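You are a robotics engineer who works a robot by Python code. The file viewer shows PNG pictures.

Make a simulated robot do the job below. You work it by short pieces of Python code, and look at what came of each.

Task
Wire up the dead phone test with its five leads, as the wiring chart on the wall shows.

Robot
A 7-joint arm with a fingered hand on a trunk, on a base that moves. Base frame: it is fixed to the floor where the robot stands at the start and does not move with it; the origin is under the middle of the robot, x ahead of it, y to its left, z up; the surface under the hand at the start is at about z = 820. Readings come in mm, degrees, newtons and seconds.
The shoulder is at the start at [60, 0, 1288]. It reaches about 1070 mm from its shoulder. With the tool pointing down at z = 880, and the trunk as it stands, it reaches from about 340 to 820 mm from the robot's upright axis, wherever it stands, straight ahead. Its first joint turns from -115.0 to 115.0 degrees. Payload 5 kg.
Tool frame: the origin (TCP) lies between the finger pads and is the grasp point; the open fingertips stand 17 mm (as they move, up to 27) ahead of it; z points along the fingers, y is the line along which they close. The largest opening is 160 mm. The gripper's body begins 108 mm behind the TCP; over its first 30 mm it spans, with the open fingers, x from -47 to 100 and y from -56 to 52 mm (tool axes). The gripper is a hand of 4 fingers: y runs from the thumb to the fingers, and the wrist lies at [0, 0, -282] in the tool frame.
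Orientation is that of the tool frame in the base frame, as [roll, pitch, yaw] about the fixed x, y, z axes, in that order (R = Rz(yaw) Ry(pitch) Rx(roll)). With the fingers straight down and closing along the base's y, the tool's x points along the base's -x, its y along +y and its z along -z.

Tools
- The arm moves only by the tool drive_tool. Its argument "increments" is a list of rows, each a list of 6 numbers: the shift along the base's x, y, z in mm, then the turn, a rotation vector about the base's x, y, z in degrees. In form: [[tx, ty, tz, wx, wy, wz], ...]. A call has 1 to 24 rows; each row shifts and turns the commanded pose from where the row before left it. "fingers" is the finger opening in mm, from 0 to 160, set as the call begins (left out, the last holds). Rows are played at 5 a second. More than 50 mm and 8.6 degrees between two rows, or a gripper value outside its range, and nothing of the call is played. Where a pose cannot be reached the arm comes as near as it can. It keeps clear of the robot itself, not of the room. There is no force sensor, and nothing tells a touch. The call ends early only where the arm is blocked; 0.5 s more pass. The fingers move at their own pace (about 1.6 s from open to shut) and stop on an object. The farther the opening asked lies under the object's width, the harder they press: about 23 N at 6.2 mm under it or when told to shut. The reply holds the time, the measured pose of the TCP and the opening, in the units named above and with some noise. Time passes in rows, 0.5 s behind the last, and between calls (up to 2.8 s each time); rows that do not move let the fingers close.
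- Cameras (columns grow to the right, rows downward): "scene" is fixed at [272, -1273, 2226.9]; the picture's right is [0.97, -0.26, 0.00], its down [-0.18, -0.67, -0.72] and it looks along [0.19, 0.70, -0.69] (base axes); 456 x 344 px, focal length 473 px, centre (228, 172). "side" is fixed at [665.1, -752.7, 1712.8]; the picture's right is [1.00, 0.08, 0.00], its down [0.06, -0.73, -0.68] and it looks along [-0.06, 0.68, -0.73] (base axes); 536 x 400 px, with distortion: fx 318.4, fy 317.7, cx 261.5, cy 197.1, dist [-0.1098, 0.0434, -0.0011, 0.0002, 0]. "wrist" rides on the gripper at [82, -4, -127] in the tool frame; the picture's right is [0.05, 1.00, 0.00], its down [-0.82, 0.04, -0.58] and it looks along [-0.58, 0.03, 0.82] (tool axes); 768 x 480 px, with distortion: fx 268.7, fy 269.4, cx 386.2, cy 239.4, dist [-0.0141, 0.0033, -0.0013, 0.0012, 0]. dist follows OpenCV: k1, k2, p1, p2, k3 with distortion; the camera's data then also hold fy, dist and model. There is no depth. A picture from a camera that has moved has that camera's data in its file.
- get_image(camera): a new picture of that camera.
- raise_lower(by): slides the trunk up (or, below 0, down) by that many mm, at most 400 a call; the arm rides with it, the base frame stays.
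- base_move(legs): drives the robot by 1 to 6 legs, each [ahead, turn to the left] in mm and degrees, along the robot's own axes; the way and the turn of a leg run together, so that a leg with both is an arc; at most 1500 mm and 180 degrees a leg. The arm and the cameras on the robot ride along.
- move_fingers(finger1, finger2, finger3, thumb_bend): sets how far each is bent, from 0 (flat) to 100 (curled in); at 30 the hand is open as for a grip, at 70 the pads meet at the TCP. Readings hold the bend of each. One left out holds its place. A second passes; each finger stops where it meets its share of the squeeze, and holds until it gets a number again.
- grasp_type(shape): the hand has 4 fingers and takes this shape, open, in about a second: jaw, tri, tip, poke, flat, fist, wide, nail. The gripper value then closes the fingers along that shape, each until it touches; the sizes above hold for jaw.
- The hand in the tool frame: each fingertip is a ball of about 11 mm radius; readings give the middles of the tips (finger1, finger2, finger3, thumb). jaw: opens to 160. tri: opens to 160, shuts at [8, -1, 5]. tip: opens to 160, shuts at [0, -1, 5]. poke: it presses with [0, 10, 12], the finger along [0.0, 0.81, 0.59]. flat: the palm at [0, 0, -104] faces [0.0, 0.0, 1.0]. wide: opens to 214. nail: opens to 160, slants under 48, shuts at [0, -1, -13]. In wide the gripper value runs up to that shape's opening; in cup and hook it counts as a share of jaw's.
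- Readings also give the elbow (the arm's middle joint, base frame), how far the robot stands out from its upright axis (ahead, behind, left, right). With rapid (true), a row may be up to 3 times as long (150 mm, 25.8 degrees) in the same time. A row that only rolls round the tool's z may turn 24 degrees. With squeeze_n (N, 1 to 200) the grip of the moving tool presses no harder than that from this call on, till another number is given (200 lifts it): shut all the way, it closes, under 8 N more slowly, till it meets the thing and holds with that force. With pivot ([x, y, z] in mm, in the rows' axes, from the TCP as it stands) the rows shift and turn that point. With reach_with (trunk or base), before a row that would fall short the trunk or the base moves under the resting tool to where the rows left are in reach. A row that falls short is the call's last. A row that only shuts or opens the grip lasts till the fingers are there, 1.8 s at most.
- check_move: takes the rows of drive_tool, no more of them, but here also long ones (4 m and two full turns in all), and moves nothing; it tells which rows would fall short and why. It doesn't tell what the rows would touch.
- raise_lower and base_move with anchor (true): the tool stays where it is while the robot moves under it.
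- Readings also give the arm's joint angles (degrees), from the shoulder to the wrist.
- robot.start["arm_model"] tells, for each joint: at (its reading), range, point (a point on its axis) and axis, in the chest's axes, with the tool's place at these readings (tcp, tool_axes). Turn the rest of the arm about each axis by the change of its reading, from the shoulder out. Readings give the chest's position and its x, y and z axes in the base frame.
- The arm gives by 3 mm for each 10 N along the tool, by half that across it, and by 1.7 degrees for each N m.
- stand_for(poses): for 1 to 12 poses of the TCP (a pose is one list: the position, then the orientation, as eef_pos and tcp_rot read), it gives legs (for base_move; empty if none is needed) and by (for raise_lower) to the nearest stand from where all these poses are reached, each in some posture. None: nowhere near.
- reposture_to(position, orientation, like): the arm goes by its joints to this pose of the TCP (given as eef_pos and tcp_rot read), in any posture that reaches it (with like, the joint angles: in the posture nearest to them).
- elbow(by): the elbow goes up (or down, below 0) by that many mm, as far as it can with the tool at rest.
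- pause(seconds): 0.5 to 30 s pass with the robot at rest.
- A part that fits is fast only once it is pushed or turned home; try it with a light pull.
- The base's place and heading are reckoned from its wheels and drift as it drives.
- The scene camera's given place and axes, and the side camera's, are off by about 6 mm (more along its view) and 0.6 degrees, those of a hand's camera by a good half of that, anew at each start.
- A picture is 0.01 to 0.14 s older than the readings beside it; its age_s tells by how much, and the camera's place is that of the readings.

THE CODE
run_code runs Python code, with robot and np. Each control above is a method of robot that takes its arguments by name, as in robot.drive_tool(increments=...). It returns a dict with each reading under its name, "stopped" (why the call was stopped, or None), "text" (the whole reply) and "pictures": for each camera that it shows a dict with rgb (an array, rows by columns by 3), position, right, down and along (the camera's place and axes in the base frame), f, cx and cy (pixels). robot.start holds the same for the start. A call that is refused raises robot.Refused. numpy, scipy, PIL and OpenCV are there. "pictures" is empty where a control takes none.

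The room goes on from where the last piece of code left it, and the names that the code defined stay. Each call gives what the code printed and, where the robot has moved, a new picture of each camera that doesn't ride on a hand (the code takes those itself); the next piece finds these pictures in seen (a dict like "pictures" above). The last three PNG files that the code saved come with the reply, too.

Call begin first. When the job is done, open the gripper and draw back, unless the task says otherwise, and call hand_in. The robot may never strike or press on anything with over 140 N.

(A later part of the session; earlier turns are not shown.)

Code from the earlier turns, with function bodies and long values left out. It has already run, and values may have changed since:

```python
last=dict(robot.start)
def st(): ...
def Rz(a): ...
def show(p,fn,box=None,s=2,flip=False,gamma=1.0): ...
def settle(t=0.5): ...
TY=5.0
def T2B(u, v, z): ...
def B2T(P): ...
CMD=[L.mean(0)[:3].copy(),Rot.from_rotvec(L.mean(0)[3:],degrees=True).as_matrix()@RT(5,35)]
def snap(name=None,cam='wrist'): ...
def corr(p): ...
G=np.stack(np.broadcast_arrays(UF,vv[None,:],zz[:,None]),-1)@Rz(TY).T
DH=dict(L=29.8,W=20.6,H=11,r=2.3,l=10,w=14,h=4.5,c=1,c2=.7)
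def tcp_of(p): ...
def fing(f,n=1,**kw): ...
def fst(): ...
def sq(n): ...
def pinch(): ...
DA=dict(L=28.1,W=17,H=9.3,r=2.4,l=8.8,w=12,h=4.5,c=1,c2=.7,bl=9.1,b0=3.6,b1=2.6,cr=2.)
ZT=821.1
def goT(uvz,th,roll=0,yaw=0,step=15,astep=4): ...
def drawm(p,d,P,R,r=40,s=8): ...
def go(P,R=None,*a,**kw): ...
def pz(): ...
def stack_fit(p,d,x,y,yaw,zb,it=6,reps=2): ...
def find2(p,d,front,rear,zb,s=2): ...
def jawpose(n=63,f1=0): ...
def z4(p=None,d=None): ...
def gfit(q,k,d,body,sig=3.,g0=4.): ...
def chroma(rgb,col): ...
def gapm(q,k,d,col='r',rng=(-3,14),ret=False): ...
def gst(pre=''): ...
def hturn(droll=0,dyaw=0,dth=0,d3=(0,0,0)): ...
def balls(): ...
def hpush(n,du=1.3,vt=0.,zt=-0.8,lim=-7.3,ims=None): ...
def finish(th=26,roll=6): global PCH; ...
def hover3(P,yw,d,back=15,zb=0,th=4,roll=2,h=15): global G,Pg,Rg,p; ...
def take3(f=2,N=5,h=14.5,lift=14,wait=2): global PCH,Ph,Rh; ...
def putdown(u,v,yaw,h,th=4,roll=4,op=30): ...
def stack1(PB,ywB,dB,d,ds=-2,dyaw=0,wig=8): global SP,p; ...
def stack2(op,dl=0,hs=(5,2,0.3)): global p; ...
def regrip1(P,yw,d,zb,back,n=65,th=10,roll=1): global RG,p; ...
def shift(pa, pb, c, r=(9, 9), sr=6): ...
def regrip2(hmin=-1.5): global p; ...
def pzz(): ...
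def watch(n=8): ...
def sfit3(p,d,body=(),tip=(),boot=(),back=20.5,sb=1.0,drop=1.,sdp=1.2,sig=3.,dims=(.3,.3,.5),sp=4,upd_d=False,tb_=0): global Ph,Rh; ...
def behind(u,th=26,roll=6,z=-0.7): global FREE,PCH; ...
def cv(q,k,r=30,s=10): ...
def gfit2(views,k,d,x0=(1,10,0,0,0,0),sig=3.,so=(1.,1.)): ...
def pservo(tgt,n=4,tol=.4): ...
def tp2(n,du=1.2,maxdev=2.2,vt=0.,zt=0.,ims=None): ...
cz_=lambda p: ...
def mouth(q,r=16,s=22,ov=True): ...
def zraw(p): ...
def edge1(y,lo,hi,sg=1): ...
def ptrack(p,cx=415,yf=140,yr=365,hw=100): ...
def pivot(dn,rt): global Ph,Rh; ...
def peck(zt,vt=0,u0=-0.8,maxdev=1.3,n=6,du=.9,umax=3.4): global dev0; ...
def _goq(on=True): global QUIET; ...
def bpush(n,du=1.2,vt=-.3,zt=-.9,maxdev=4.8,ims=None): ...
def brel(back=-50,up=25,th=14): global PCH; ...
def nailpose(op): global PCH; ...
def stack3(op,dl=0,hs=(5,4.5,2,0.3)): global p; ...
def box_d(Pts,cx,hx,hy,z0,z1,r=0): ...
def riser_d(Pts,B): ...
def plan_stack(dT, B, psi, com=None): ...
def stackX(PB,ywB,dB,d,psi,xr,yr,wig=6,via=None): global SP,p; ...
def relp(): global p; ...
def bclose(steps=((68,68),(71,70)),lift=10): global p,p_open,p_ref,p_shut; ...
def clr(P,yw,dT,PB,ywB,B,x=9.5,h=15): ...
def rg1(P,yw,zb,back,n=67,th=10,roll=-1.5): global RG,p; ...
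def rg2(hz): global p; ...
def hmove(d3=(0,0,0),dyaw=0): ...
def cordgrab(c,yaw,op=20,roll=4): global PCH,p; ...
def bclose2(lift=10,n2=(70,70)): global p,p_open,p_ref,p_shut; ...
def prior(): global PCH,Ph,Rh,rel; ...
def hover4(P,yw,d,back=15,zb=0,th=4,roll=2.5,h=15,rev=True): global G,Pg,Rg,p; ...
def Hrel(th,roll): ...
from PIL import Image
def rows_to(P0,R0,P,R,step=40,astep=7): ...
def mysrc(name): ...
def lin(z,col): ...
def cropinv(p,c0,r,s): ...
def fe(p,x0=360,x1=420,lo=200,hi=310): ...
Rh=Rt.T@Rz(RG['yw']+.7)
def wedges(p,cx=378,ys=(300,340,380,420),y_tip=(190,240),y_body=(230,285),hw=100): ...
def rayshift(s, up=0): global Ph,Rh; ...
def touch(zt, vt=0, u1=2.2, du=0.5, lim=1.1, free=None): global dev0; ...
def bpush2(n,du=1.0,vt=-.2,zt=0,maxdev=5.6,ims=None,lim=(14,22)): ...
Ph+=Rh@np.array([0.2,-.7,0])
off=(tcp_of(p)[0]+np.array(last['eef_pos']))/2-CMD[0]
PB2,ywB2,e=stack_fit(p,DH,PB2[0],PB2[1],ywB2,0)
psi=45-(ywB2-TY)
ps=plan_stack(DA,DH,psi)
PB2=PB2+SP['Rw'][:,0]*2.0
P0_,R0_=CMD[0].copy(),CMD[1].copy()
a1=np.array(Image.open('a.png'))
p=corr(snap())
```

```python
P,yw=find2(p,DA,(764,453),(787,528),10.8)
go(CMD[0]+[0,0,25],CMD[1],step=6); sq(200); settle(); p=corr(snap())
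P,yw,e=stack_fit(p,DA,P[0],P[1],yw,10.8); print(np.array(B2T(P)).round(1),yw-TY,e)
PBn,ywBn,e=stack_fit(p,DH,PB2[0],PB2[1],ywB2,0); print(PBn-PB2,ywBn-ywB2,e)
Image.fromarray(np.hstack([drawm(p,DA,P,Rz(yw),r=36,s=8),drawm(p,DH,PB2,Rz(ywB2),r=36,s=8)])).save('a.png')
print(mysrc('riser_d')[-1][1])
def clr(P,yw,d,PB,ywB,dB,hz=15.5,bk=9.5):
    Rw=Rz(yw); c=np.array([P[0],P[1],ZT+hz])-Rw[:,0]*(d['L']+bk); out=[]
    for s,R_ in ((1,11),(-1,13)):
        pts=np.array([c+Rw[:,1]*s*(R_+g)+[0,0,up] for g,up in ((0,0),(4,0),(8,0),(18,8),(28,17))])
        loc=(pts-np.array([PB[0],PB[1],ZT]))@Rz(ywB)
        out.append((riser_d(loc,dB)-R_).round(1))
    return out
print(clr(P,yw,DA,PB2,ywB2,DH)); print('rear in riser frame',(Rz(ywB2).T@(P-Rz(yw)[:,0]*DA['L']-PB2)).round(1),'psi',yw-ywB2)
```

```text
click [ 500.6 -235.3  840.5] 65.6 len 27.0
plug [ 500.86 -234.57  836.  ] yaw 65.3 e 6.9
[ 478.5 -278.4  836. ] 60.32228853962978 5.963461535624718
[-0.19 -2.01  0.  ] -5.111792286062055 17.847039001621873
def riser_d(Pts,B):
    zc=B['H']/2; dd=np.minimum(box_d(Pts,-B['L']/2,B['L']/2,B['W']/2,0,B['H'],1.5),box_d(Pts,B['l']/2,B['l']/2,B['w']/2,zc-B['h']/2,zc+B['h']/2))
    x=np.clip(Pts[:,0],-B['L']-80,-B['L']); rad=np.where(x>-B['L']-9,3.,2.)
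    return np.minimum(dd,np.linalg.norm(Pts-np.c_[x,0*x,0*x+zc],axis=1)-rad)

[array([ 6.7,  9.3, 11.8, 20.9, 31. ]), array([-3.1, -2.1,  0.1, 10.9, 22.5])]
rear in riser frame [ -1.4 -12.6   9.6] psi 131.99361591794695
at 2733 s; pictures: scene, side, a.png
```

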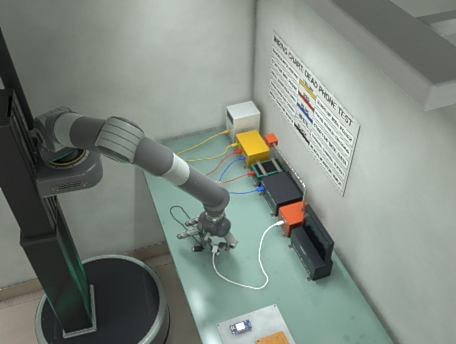

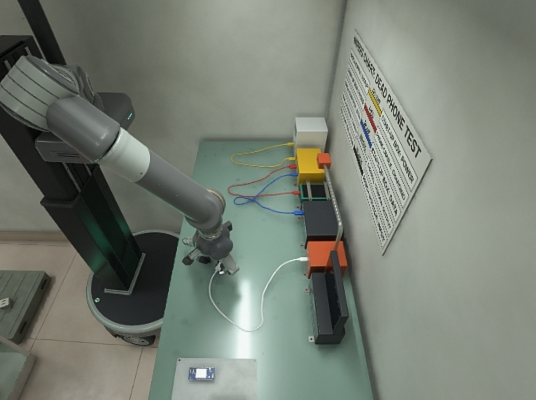

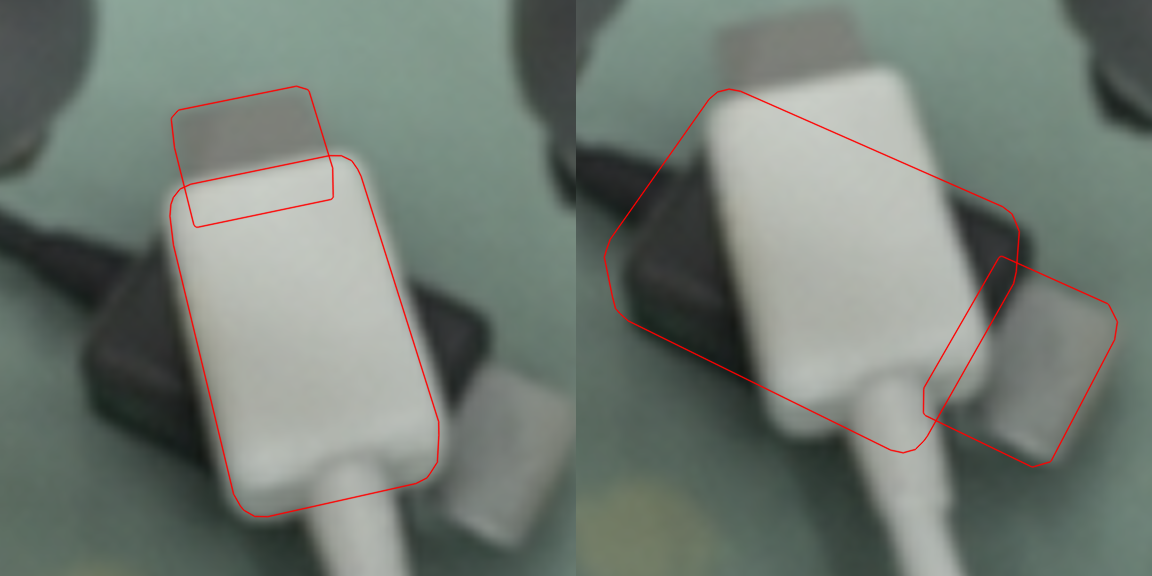

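```python
print(plan_stack(DA,DH,132),plan_stack(DA,DH,125))
PBt=PB2+Rz(ywB2)[:,0]*1.0
Rw=Rz(yw)
for dx,dy in ((0,0),(-3,0),(-5,0),(0,3),(0,5),(-2,3),(-3,2),(-4,-2),(-5,-3),(-6,-3)):
    P_=P+Rw@np.array([dx,dy,0]); c=Rz(ywB2).T@(P_-Rw[:,0]*13-PBt)
    print(dx,dy,'com',c[:2].round(1),'thumb',clr(P_,yw,DA,PBt,ywB2,DH,hz=16.8)[1][:3],'finger',clr(P_,yw,DA,PBt,ywB2,DH,hz=14.5)[0][:2])
```

```text
(np.float64(3.8109523874835105), np.float64(4.0), np.float64(-14.5), np.float64(0.8), np.float64(3.8)) (np.float64(4.278788558894372), np.float64(2.0), np.float64(-15.0), np.float64(0.9), np.float64(4.5))
0 0 com [-12.3  -1.6] thumb [-2.5 -1.7  0.2] finger [6.4 9. ]
-3 0 com [-10.3  -3.8] thumb [-0.7 -0.   1.7] finger [ 8.6 11.2]
-5 0 com [-9.  -5.3] thumb [0.8 1.4 3. ] finger [10.  12.6]
0 3 com [-14.5  -3.6] thumb [-2.1 -2.4 -1.3] finger [ 8.3 11. ]
0 5 com [-16.   -4.9] thumb [-1.4 -2.4 -2. ] finger [ 9.6 12.3]
-2 3 com [-13.2  -5.1] thumb [-0.9 -1.3 -0.3] finger [ 9.8 12.4]
-3 2 com [-11.8  -5.2] thumb [-0.5 -0.5  0.7] finger [ 9.9 12.5]
-4 -2 com [-8.1 -3.2] thumb [0.2 1.4 3.5] finger [ 8.  10.6]
-5 -3 com [-6.7 -3.3] thumb [1.1 2.5 4.7] finger [ 8.3 10.7]
-6 -3 com [-6.1 -4. ] thumb [1.9 3.2 5.3] finger [ 9.1 11.4]
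at 2733 s; pictures: none, as the robot has not moved
```

```python
fing(25,n=2); PCH=pinch()
hover4(P,yw,DA,14,10.8,roll=2.5,h=12,rev=False)
Pa0,ywa0=G['P'].copy(),G['yaw']
take3(2,5,14.5,lift=5,wait=.5); Ph+=Rh@np.array([-0.3,-.5,0])
```

```text
seen [ 478.  -278.7  836. ] 60.5 e 5.7 shift [-0.5 -0.3  0. ] off [ 0.1 -1.7 -0.9]
t 2736.4 pos [495.4, -247.7, 842.4] rot [177.4, 3.8, -114.6] w 24.9 J [62.1, 64.7, 37.5, 104.0, -69.6, 42.5, -155.3] elb [251.8, -310.5, 1427.4] chest [-0.0, -0.1, 1291.8]
tips [array([ 349., -257.,  861.]), array([ 451., -279.,  854.]), array([ 378., -205.,  865.]), array([ 494., -304.,  854.])]
dz 0.1 h 24.6
w 9.3 [12.0, 73.0, 12.0, 57.0]
w 8.9
  z [495.9, -247.4, 839.2] w 8.9 [22.0, 73.0, 23.0, 58.0] [[30.5, 101.8, 2.1], [0.3, 11.6, -12.0], [-30.4, 100.1, 1.6], [0.8, -19.3, -13.8]]
at 2745 s; pictures: scene, side, b.png, a.png
```

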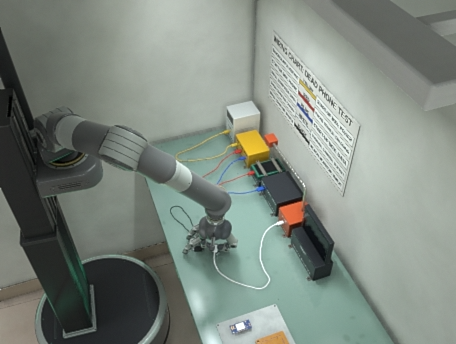

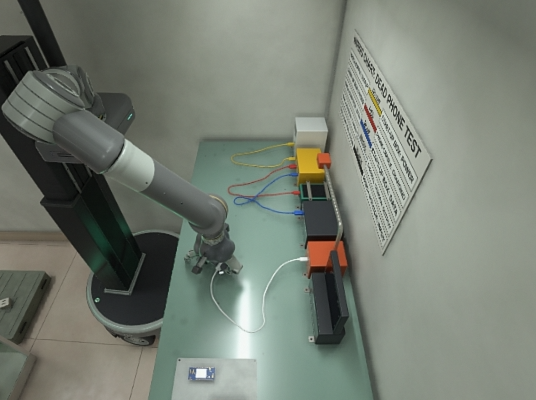

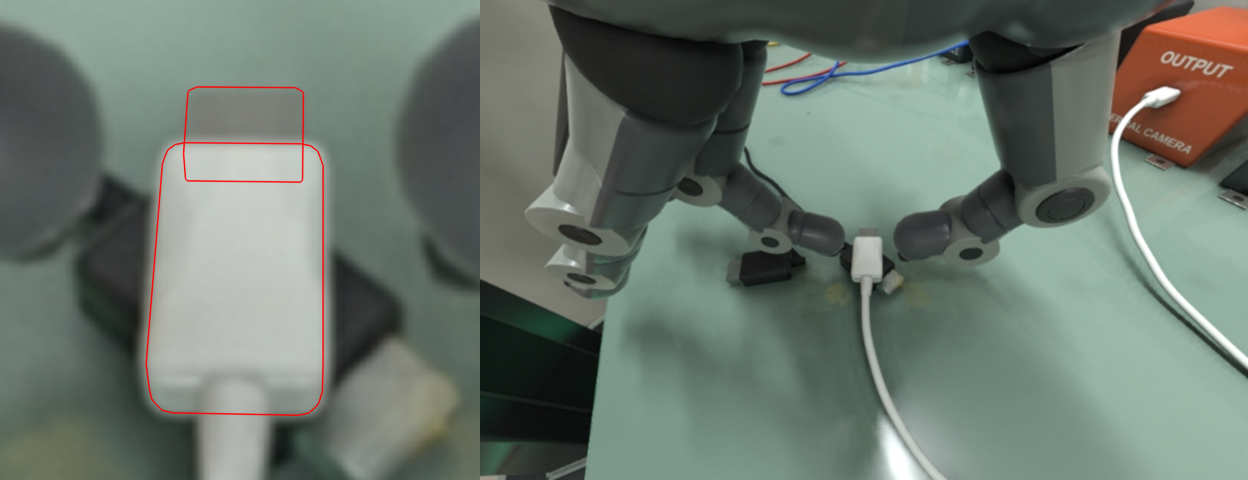

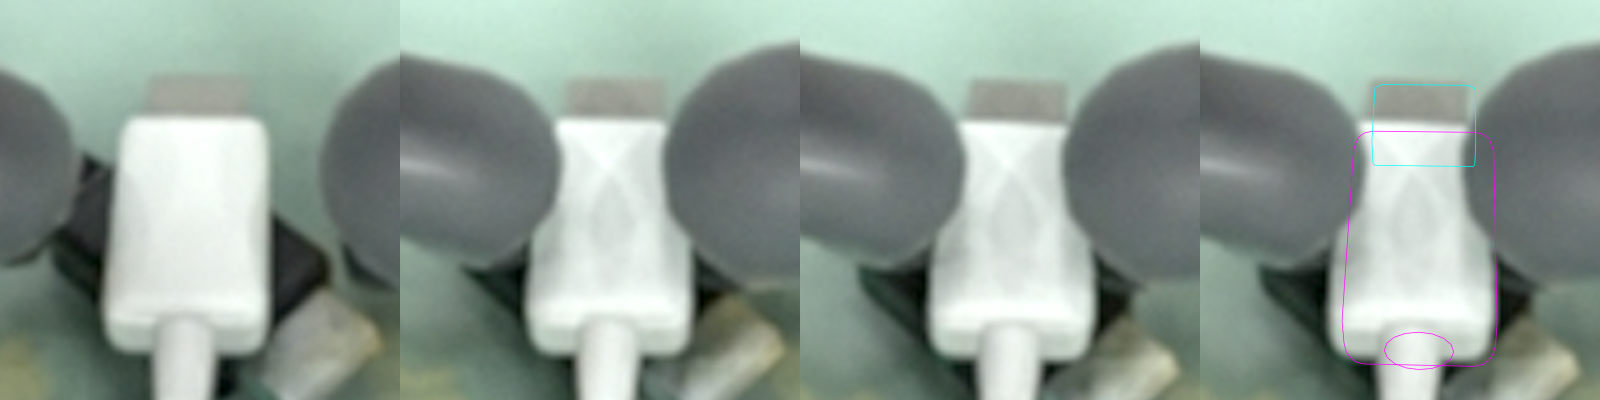

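```python
Rw=Rz(ywa0); P0_=CMD[0].copy()
go(P0_+Rw@np.array([-5.4,-.3,0]),CMD[1],step=2); settle(); print(pz()); a0=z4()
go(P0_+Rw@np.array([-5.4,-.3,-2.5]),CMD[1],step=1); settle(); print(pz())
go(P0_+Rw@np.array([-5.4,-.3,-4.0]),CMD[1],step=1); settle(); print(pz(),last['width']); a1=z4()
fing(14,n=5); a2=z4(); fing(26,n=5); settle(); a3=z4()
go(CMD[0]+[0,0,25],CMD[1],step=6); sq(200); settle(); p=corr(snap())
P_=Pa0+Rw@np.array([-5.3,-3,0]); P,yw,e=stack_fit(p,DA,P_[0],P_[1],ywa0,10.8); print(np.array(B2T(P)).round(1),yw-TY,e,(Rw.T@(P-Pa0)).round(1))
Image.fromarray(np.hstack([a0,a1,a2,a3])).save('a.png')
Image.fromarray(np.hstack([drawm(p,DA,P,Rz(yw),r=36,s=8),drawm(p,DH,PBt,Rz(ywB2),r=36,s=8)])).save('b.png')
print(clr(P,yw,DA,PBt,ywB2,DH,hz=16.8))
```

```text
31.892937561718327
28.992381808607433
27.5916269575755 7.6
[ 472.3 -280.8  836. ] 74.35560604831306 10.54397118976423 [-4.7  3.9  0. ]
[array([ 9.3, 12. , 14.9, 25.4, 36.9]), array([-1.1,  0.3,  2.1, 11.5, 22.7])]
at 2755 s; pictures: scene, side, a.png, b.png
```

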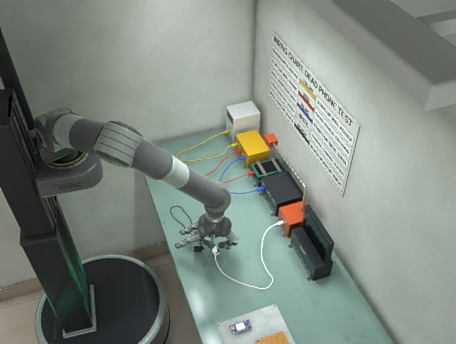

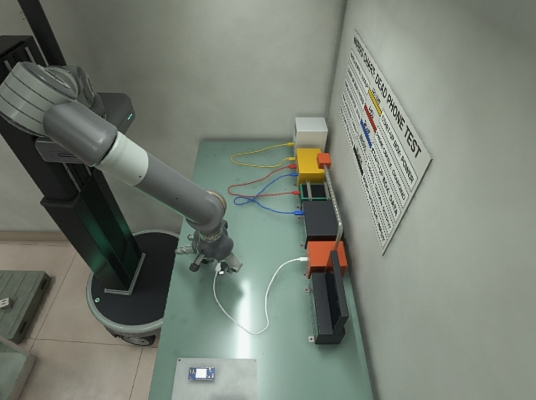

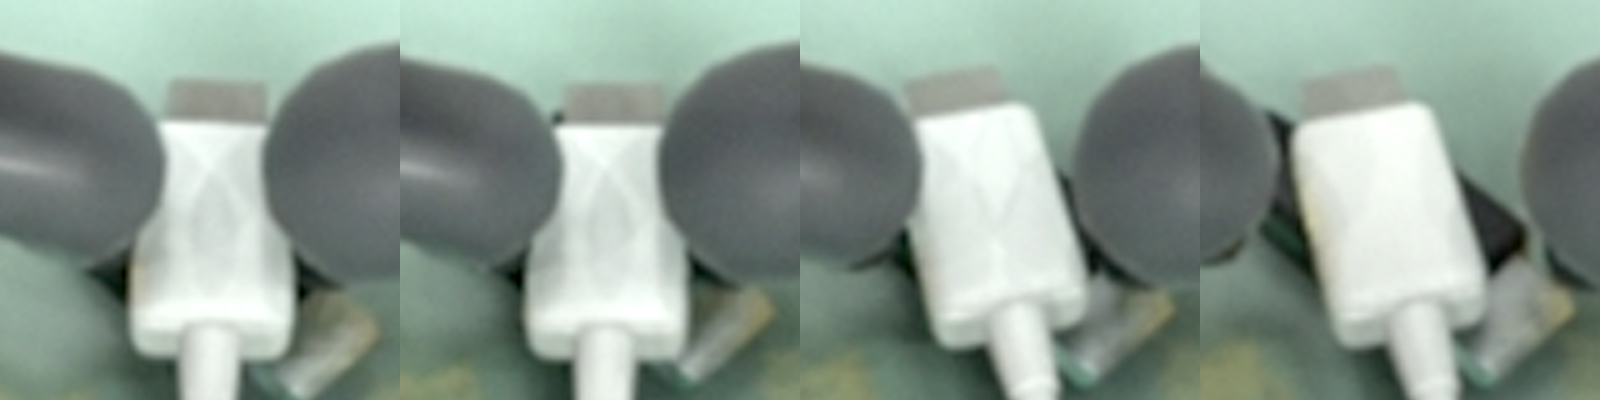

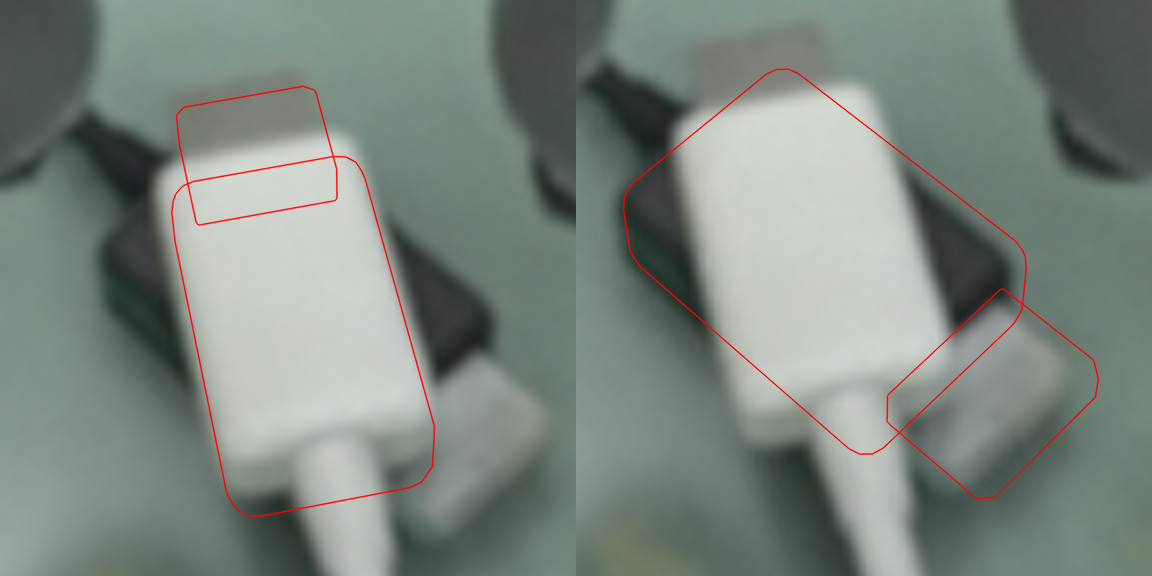

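```python
P_=P+Rz(yw)@np.array([2.2,1.2,0]); P,yw,e=stack_fit(p,DA,P_[0],P_[1],yw-1,11.3,reps=1); print(np.array(B2T(P)).round(1),yw-TY,e)
fing(25,n=2); PCH=pinch()
hover4(P,yw,DA,14,10.8,roll=2.5,h=12,rev=False)
```

```text
[ 472.1 -278.8  836.5] 75.76096503600908 4.412304132836348
seen [ 471.9 -278.9  836. ] 76.3 e 6.2 shift [-0.2 -0.1 -0.5] off [-0.8 -1.8  0.5]
t 2757.8 pos [492.7, -249.4, 842.5] rot [177.2, 3.9, -98.9] w 23.4 J [62.3, 65.2, 38.0, 103.5, -70.9, 44.7, -171.3] elb [248.8, -310.0, 1424.4] chest [-0.0, -0.1, 1291.8]
tips [array([ 339., -292.,  861.]), array([ 446., -288.,  856.]), array([ 356., -235.,  862.]), array([ 493., -299.,  855.])]
at 2758 s; pictures: scene, side, b.png
```

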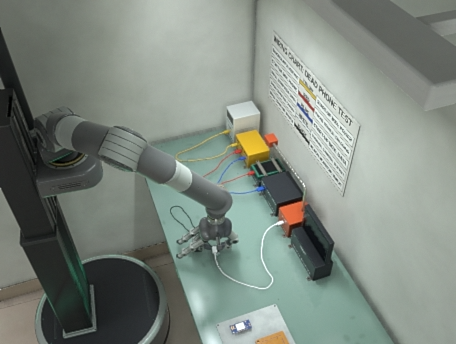

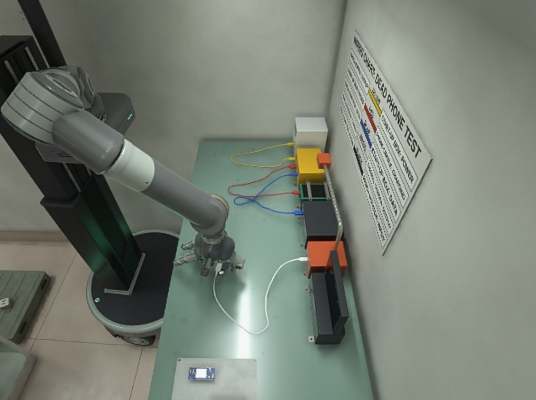

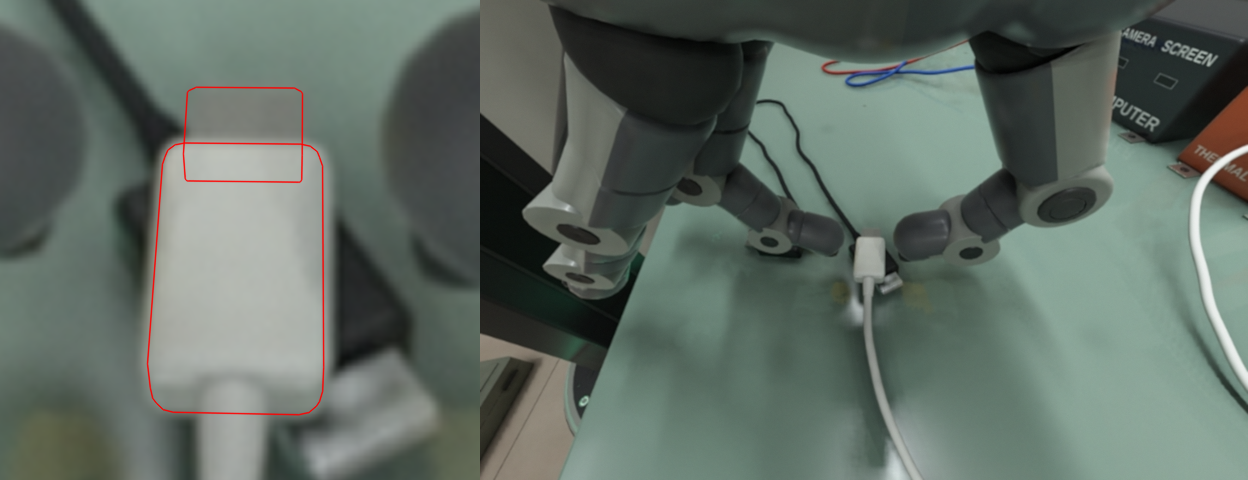

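```python
take3(2,5,14.5)
goT((480,-285,875),4,2.5,68,step=8); goT((540,-225,872),4,2.5,48,step=10,astep=3); goT((600,-195,862),4,2.5,32,step=10,astep=3); settle()
p=corr(snap()); show(p,'w.png',None,2,True); fst()
```

```text
dz 0.2 h 25.8
w 10.3 [12.0, 73.0, 12.0, 58.0]
w 9.7
  z [493.1, -248.4, 847.7] w 8.8 [22.0, 73.0, 22.0, 58.0] [[30.0, 100.7, 2.5], [-0.4, 14.0, -11.3], [-29.6, 99.8, 2.8], [-0.3, -17.5, -13.8]]
  z [613.1, -143.0, 850.8] w 8.8 [22.0, 73.0, 22.0, 58.0] [[30.0, 100.7, 2.5], [0.1, 12.7, -11.8], [-29.6, 99.8, 2.8], [-0.3, -17.5, -13.8]]
at 2774 s; pictures: scene, side, a.png, w.png
```

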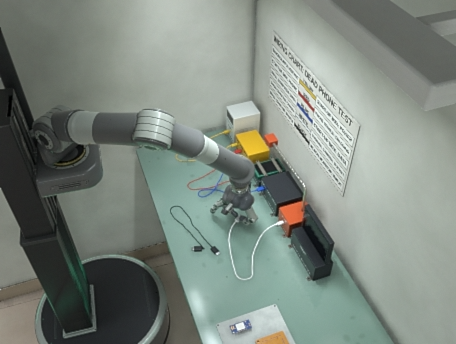

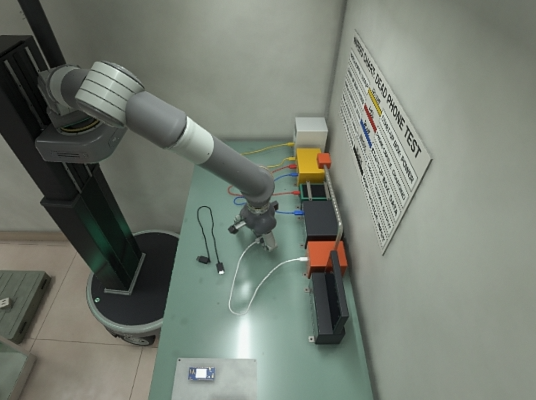

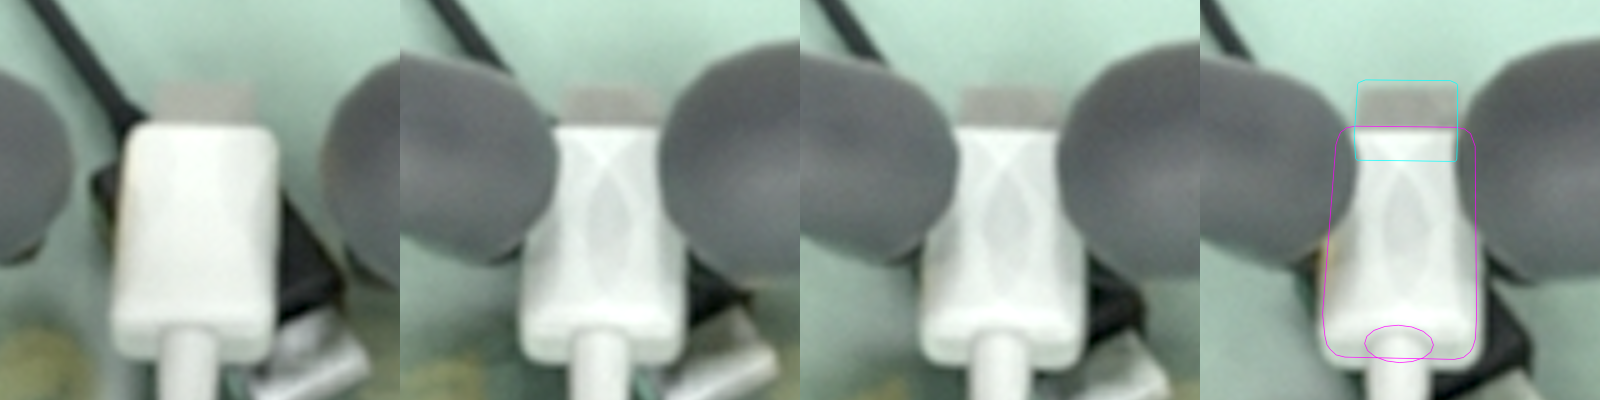

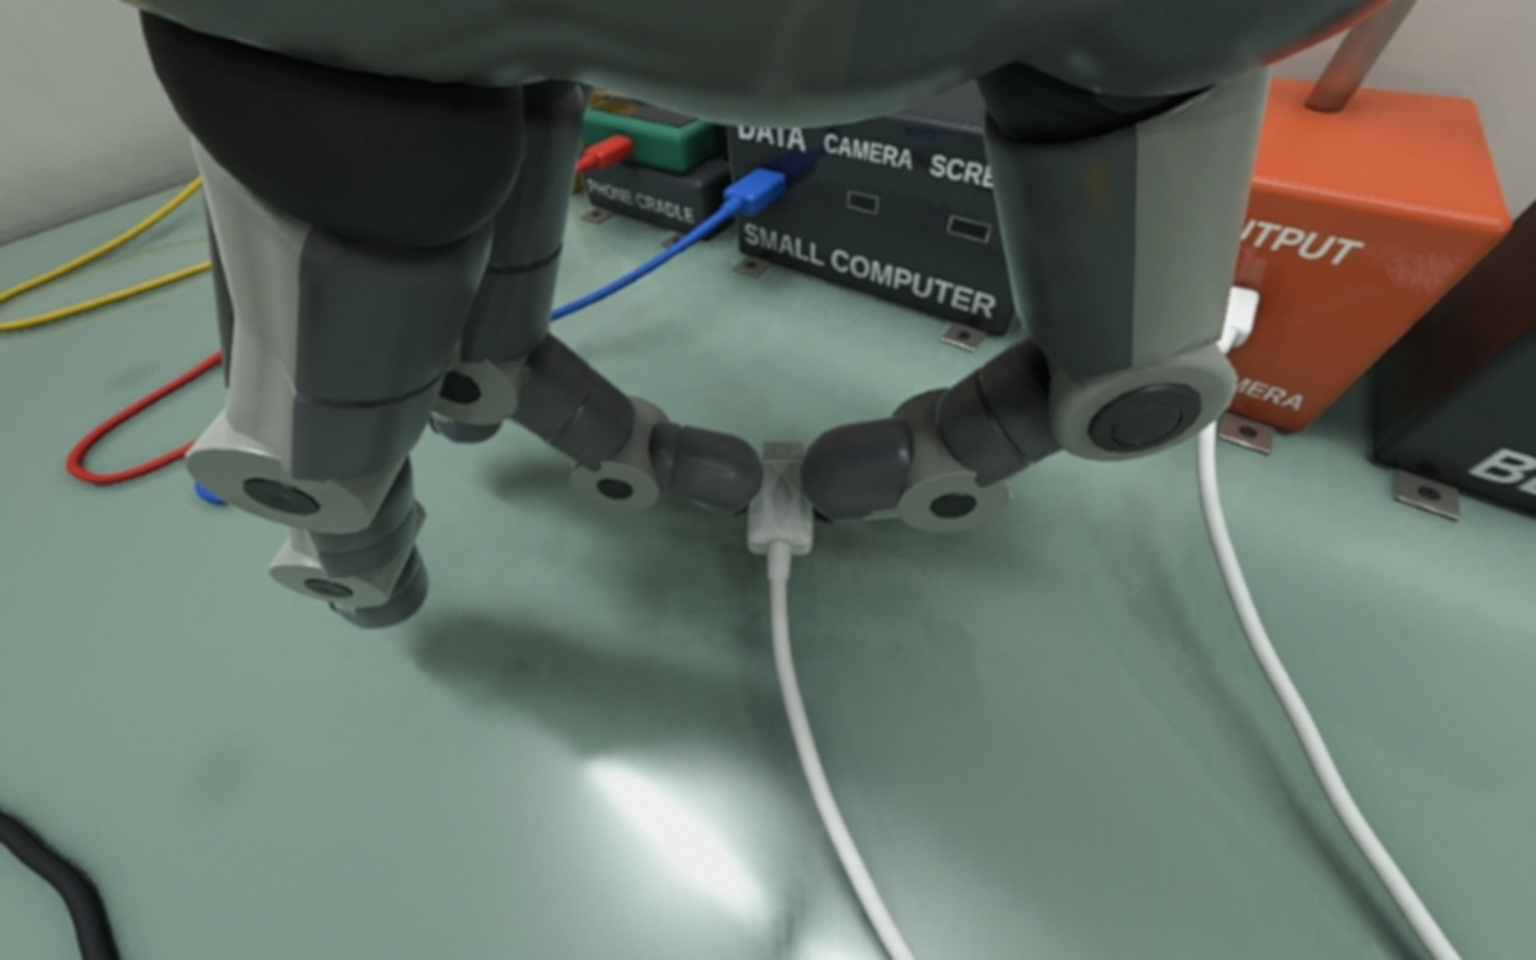

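```python
goT((610,-240,858),4,2.5,42,step=8,astep=3); putdown(612,-250,42,14.5,roll=2.5,op=28)
p=corr(snap()); PA_,ywA_,e=stack_fit(p,DA,*T2B(612+10,-250+9,0)[:2],42+TY,0,reps=3); print(np.array(B2T(PA_)).round(1),ywA_-TY,e)
Image.fromarray(drawm(p,DA,PA_,Rz(ywA_),r=40,s=6)).save('a.png')
d=DH; COL='k'
goT((540,-250,900),4,2.5,-10,astep=7); goT((480,-255,900),4,2.5,-100,astep=7); goT((445,-265,890),4,2.5,-197,astep=7); nailpose(29); settle()
p=corr(snap()); show(p,'w.png',None,2,True); st()
```

```text
h 16.3
[ 621.5 -240.9  825.2] 33.0293039303174 4.135605619533946
  z [466.2, -227.2, 879.0] w 29.5 [1.0, 68.0, 1.0, 53.0] [[30.4, 123.9, -14.3], [-0.3, 24.2, -12.3], [-29.8, 124.9, -15.1], [-0.1, -28.4, -13.8]]
t 2798.1 pos [466.2, -227.2, 879.0] rot [177.2, 3.6, -11.6] w 29.5 J [17.3, 49.1, -11.1, 113.0, 6.8, 25.3, 57.9] elb [361.1, -102.3, 1518.4] chest [-0.3, 0.2, 1292.3]
at 2798 s; pictures: scene, side, a.png, w.png
```

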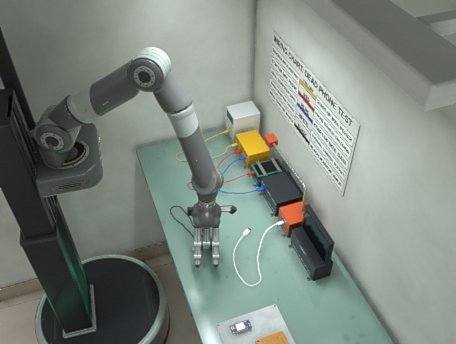

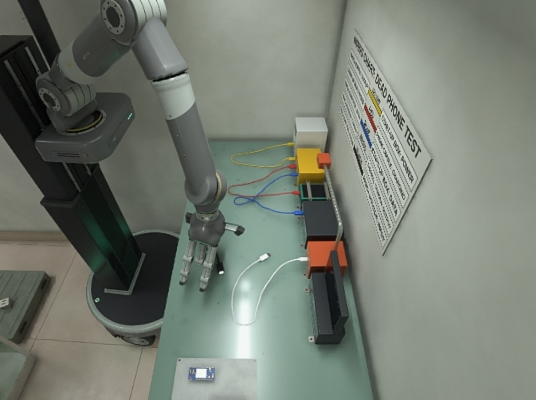

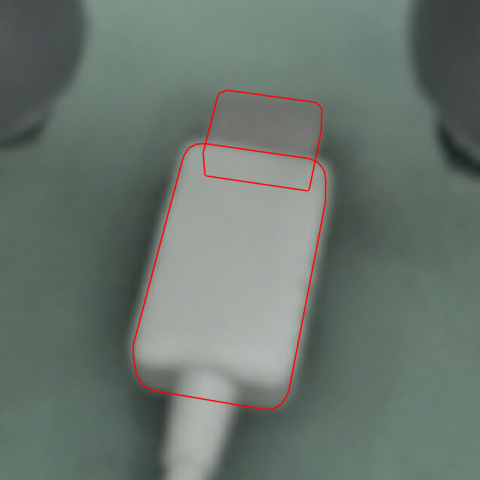

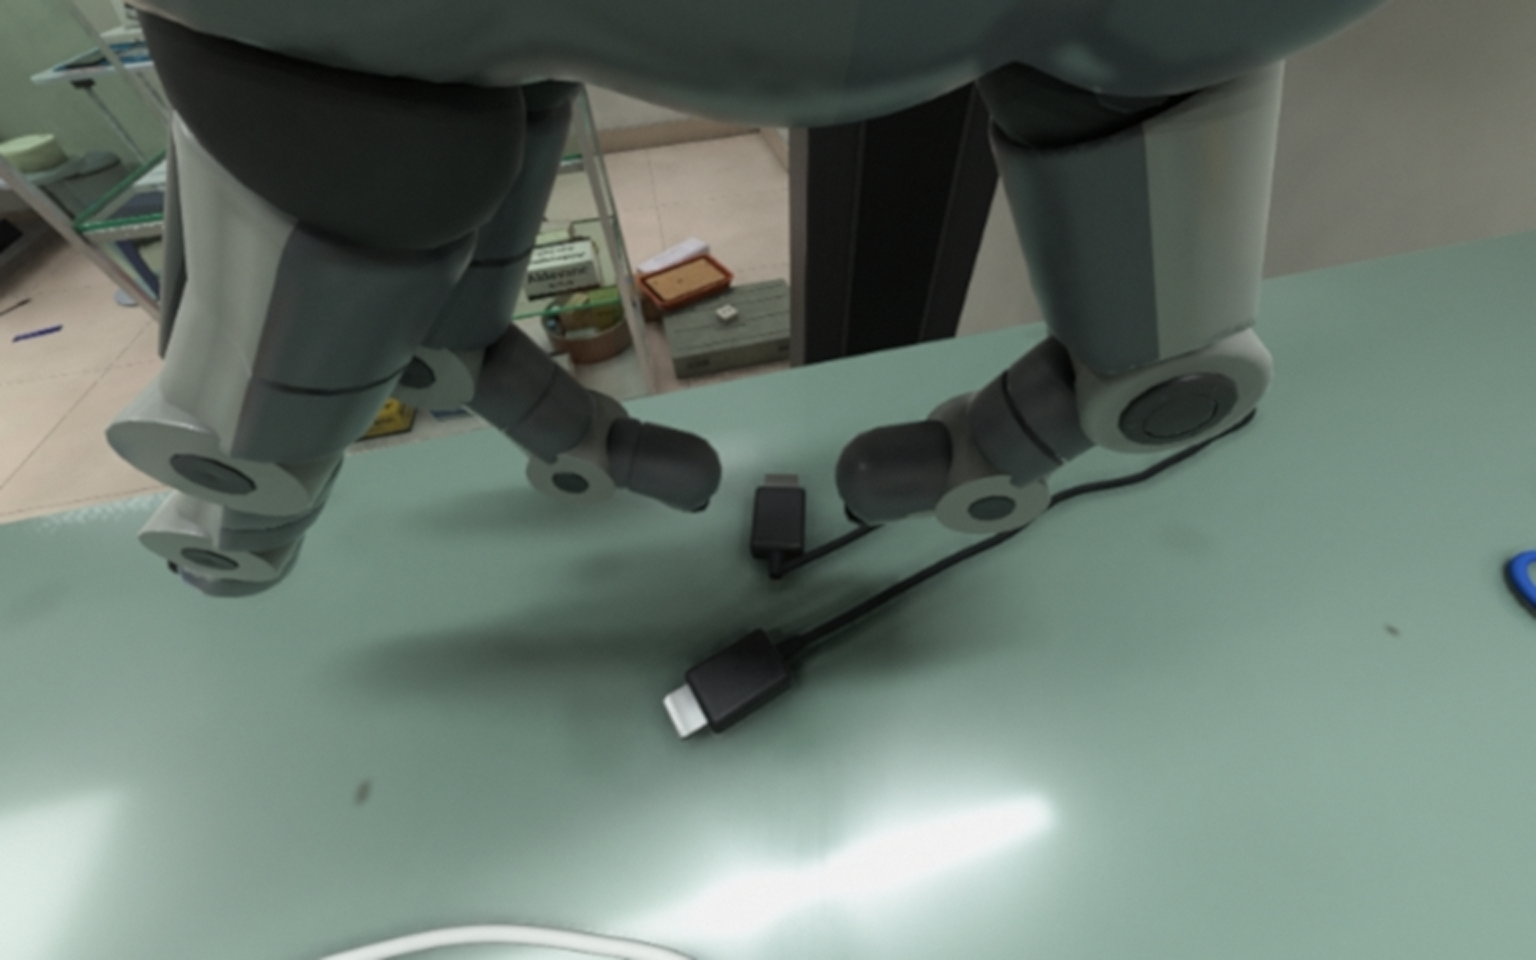

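```python
PB1,ywB1=find2(p,DH,(780,488),(777,545),0); PB2,ywB2=find2(p,DH,(702,706),(772,654),0)
print('P2',np.array(B2T(PB2)).round(1),ywB2-TY,'P1',np.array(B2T(PB1)).round(1),ywB1-TY)
goT((465,-280,890),4,2.5,-135,astep=7); goT((470,-285,885),4,2.5,ywB2-TY,astep=7); settle(); p=corr(snap())
hover4(PB2,ywB2,DH,15,0,roll=2.5,rev=False)
```

```text
click [ 421.6 -220.9  832.1] 167.8 len 26.6
plug [ 421.2  -220.69  826.4 ] yaw 166.9 e 3.2
click [ 502.2 -260.2  832.1] -62.4 len 26.6
plug [ 499.66 -260.45  826.4 ] yaw -67.1 e 4.0
P2 [ 475.1 -303.   826.4] -72.14743622222933 P1 [ 400.4 -256.6  826.4] 161.89616303617584
seen [ 476.3 -303.5  826.4] -72.7 e 3.4 shift [ 1.3 -0.4  0. ] off [ 0.3 -2.7 -0.1]
t 2805.3 pos [495.5, -244.4, 834.1] rot [177.3, 3.9, 112.9] w 29.4 J [37.3, 54.9, 9.1, 110.9, -40.8, 14.1, -22.6] elb [331.3, -203.2, 1482.6] chest [-0.4, 0.1, 1292.3]
tips [array([ 579., -221.,  852.]), array([ 494., -281.,  847.]), array([ 599., -278.,  857.]), array([ 444., -297.,  846.])]
at 2805 s; pictures: scene, side, b.png
```

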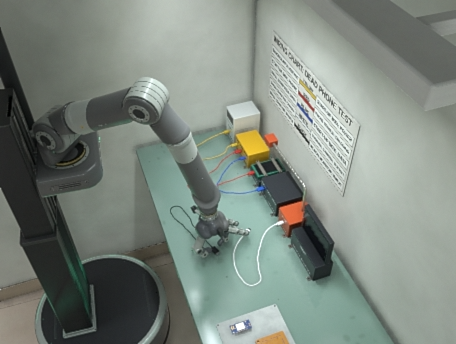

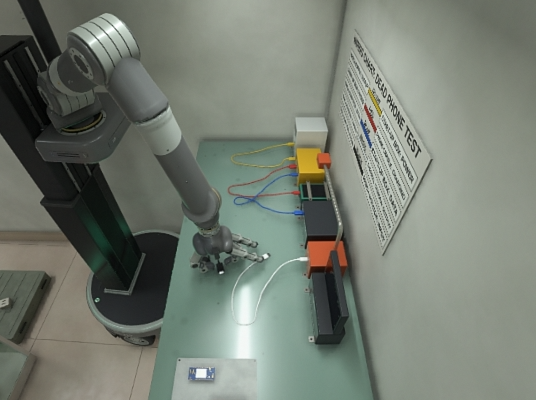

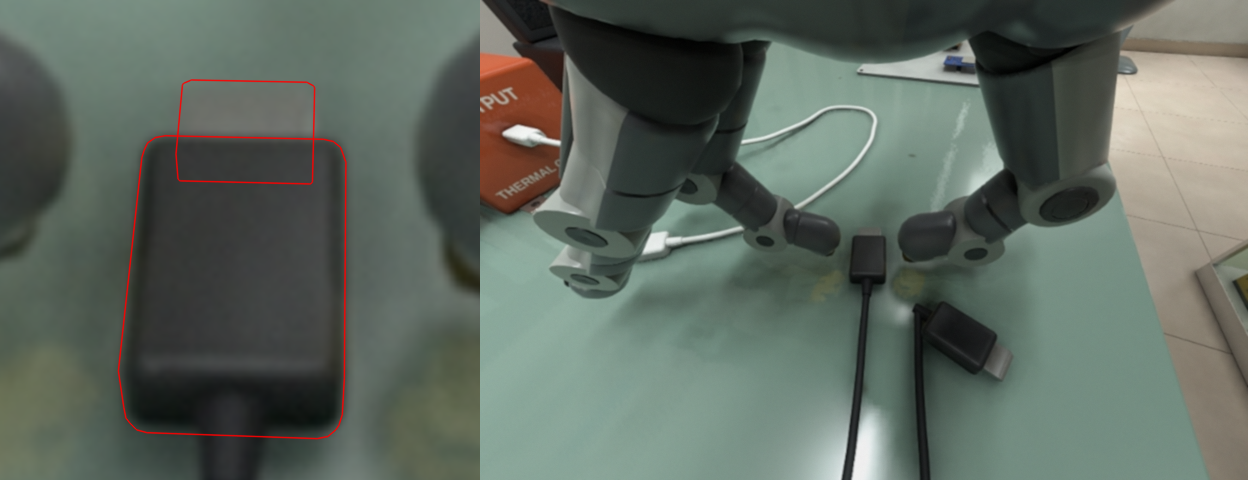

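```python
hover4(G['P'],G['yaw'],DH,15,0,roll=4,rev=False)
take3(4,5,16)
```

```text
seen [ 475.1 -305.5  826.4] -72.5 e 3.5 shift [-1.  -2.1  0. ] off [-2.1 -4.2  1.1]
t 2807.6 pos [495.7, -244.4, 835.3] rot [175.8, 3.8, 112.3] w 29.4 J [38.4, 54.9, 9.6, 111.4, -40.2, 12.5, -22.6] elb [330.5, -204.2, 1480.9] chest [-0.4, 0.1, 1292.3]
tips [array([ 579., -224.,  857.]), array([ 493., -283.,  849.]), array([ 598., -281.,  861.]), array([ 443., -299.,  847.])]
dz 1.2 h 14.9
w 14.4 [12.0, 72.0, 13.0, 56.0]
w 12.4
  z [497.8, -245.9, 836.3] w 12.0 [22.0, 72.0, 23.0, 57.0] [[29.9, 99.9, 1.6], [0.0, 15.9, -12.0], [-30.6, 99.8, 1.9], [-0.2, -20.5, -13.6]]
at 2818 s; pictures: scene, side, b.png, a.png
```

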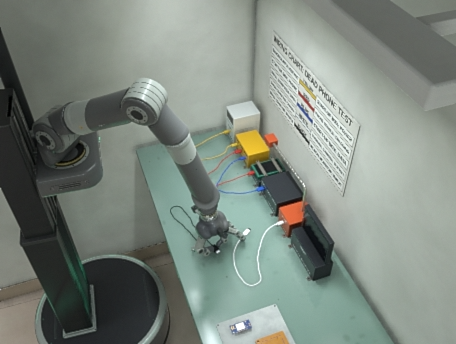

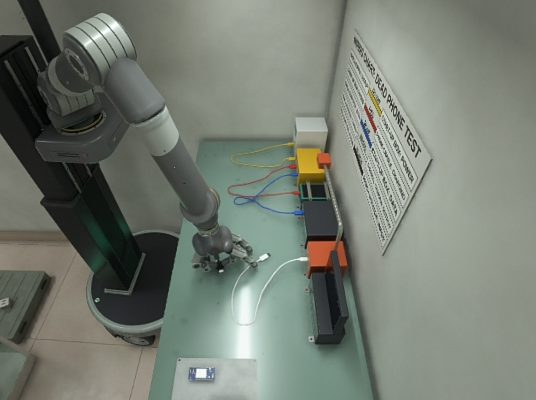

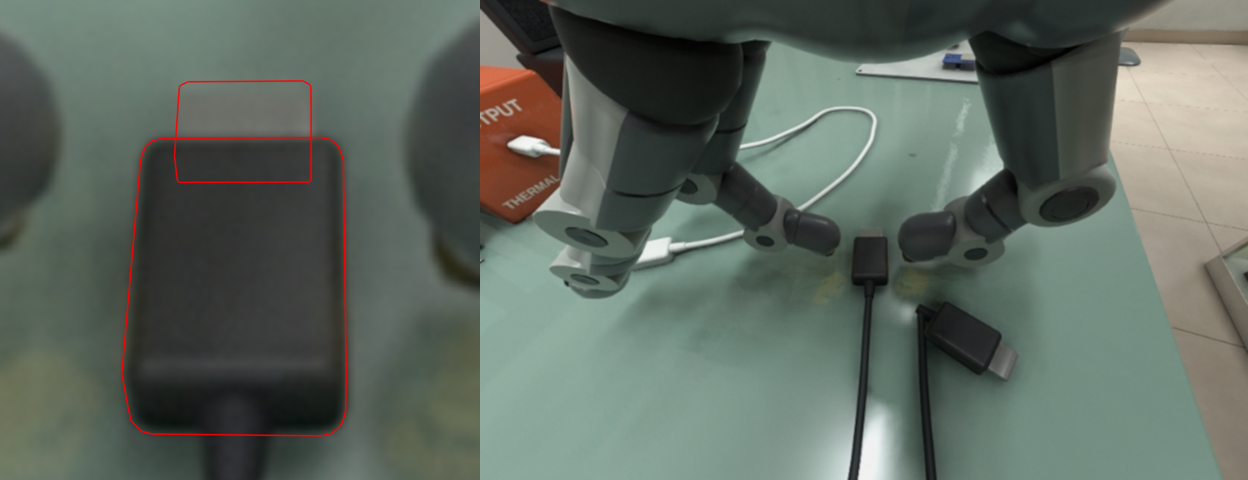

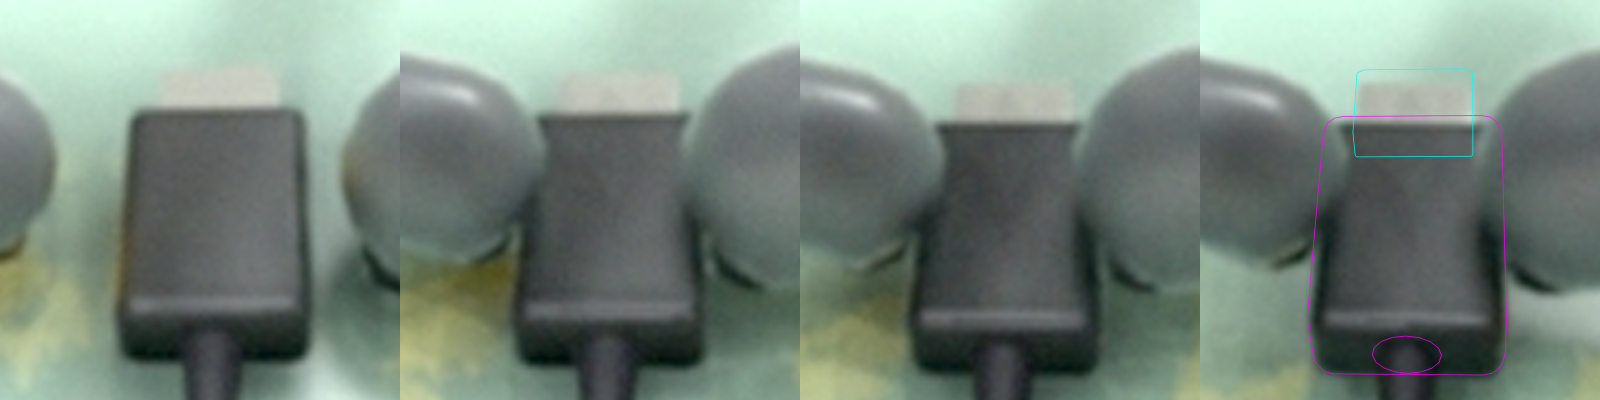

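```python
goT((470,-288,862),4,4,-72,step=8); goT((520,-225,864),4,4,-58,step=10,astep=3); goT((566,-200,858),4,4,-47,step=8,astep=3)
putdown(568,-202,-47,17,roll=4,op=31)
p=corr(snap()); c_=T2B(568,-202,0)+Rz(TY-47)[:,0]*15; PB2,ywB2,e=stack_fit(p,DH,c_[0],c_[1],TY-47,0,reps=3); print(np.array(B2T(PB2)).round(1),ywB2-TY,e)
Image.fromarray(drawm(p,DH,PB2,Rz(ywB2),r=40,s=6)).save('a.png'); show(p,'w.png',None,2,True)
```

```text
h 19.1
[ 577.3 -215.8  826.4] -46.92717292413507 3.6731935432579967
at 2831 s; pictures: scene, side, a.png, w.png
```

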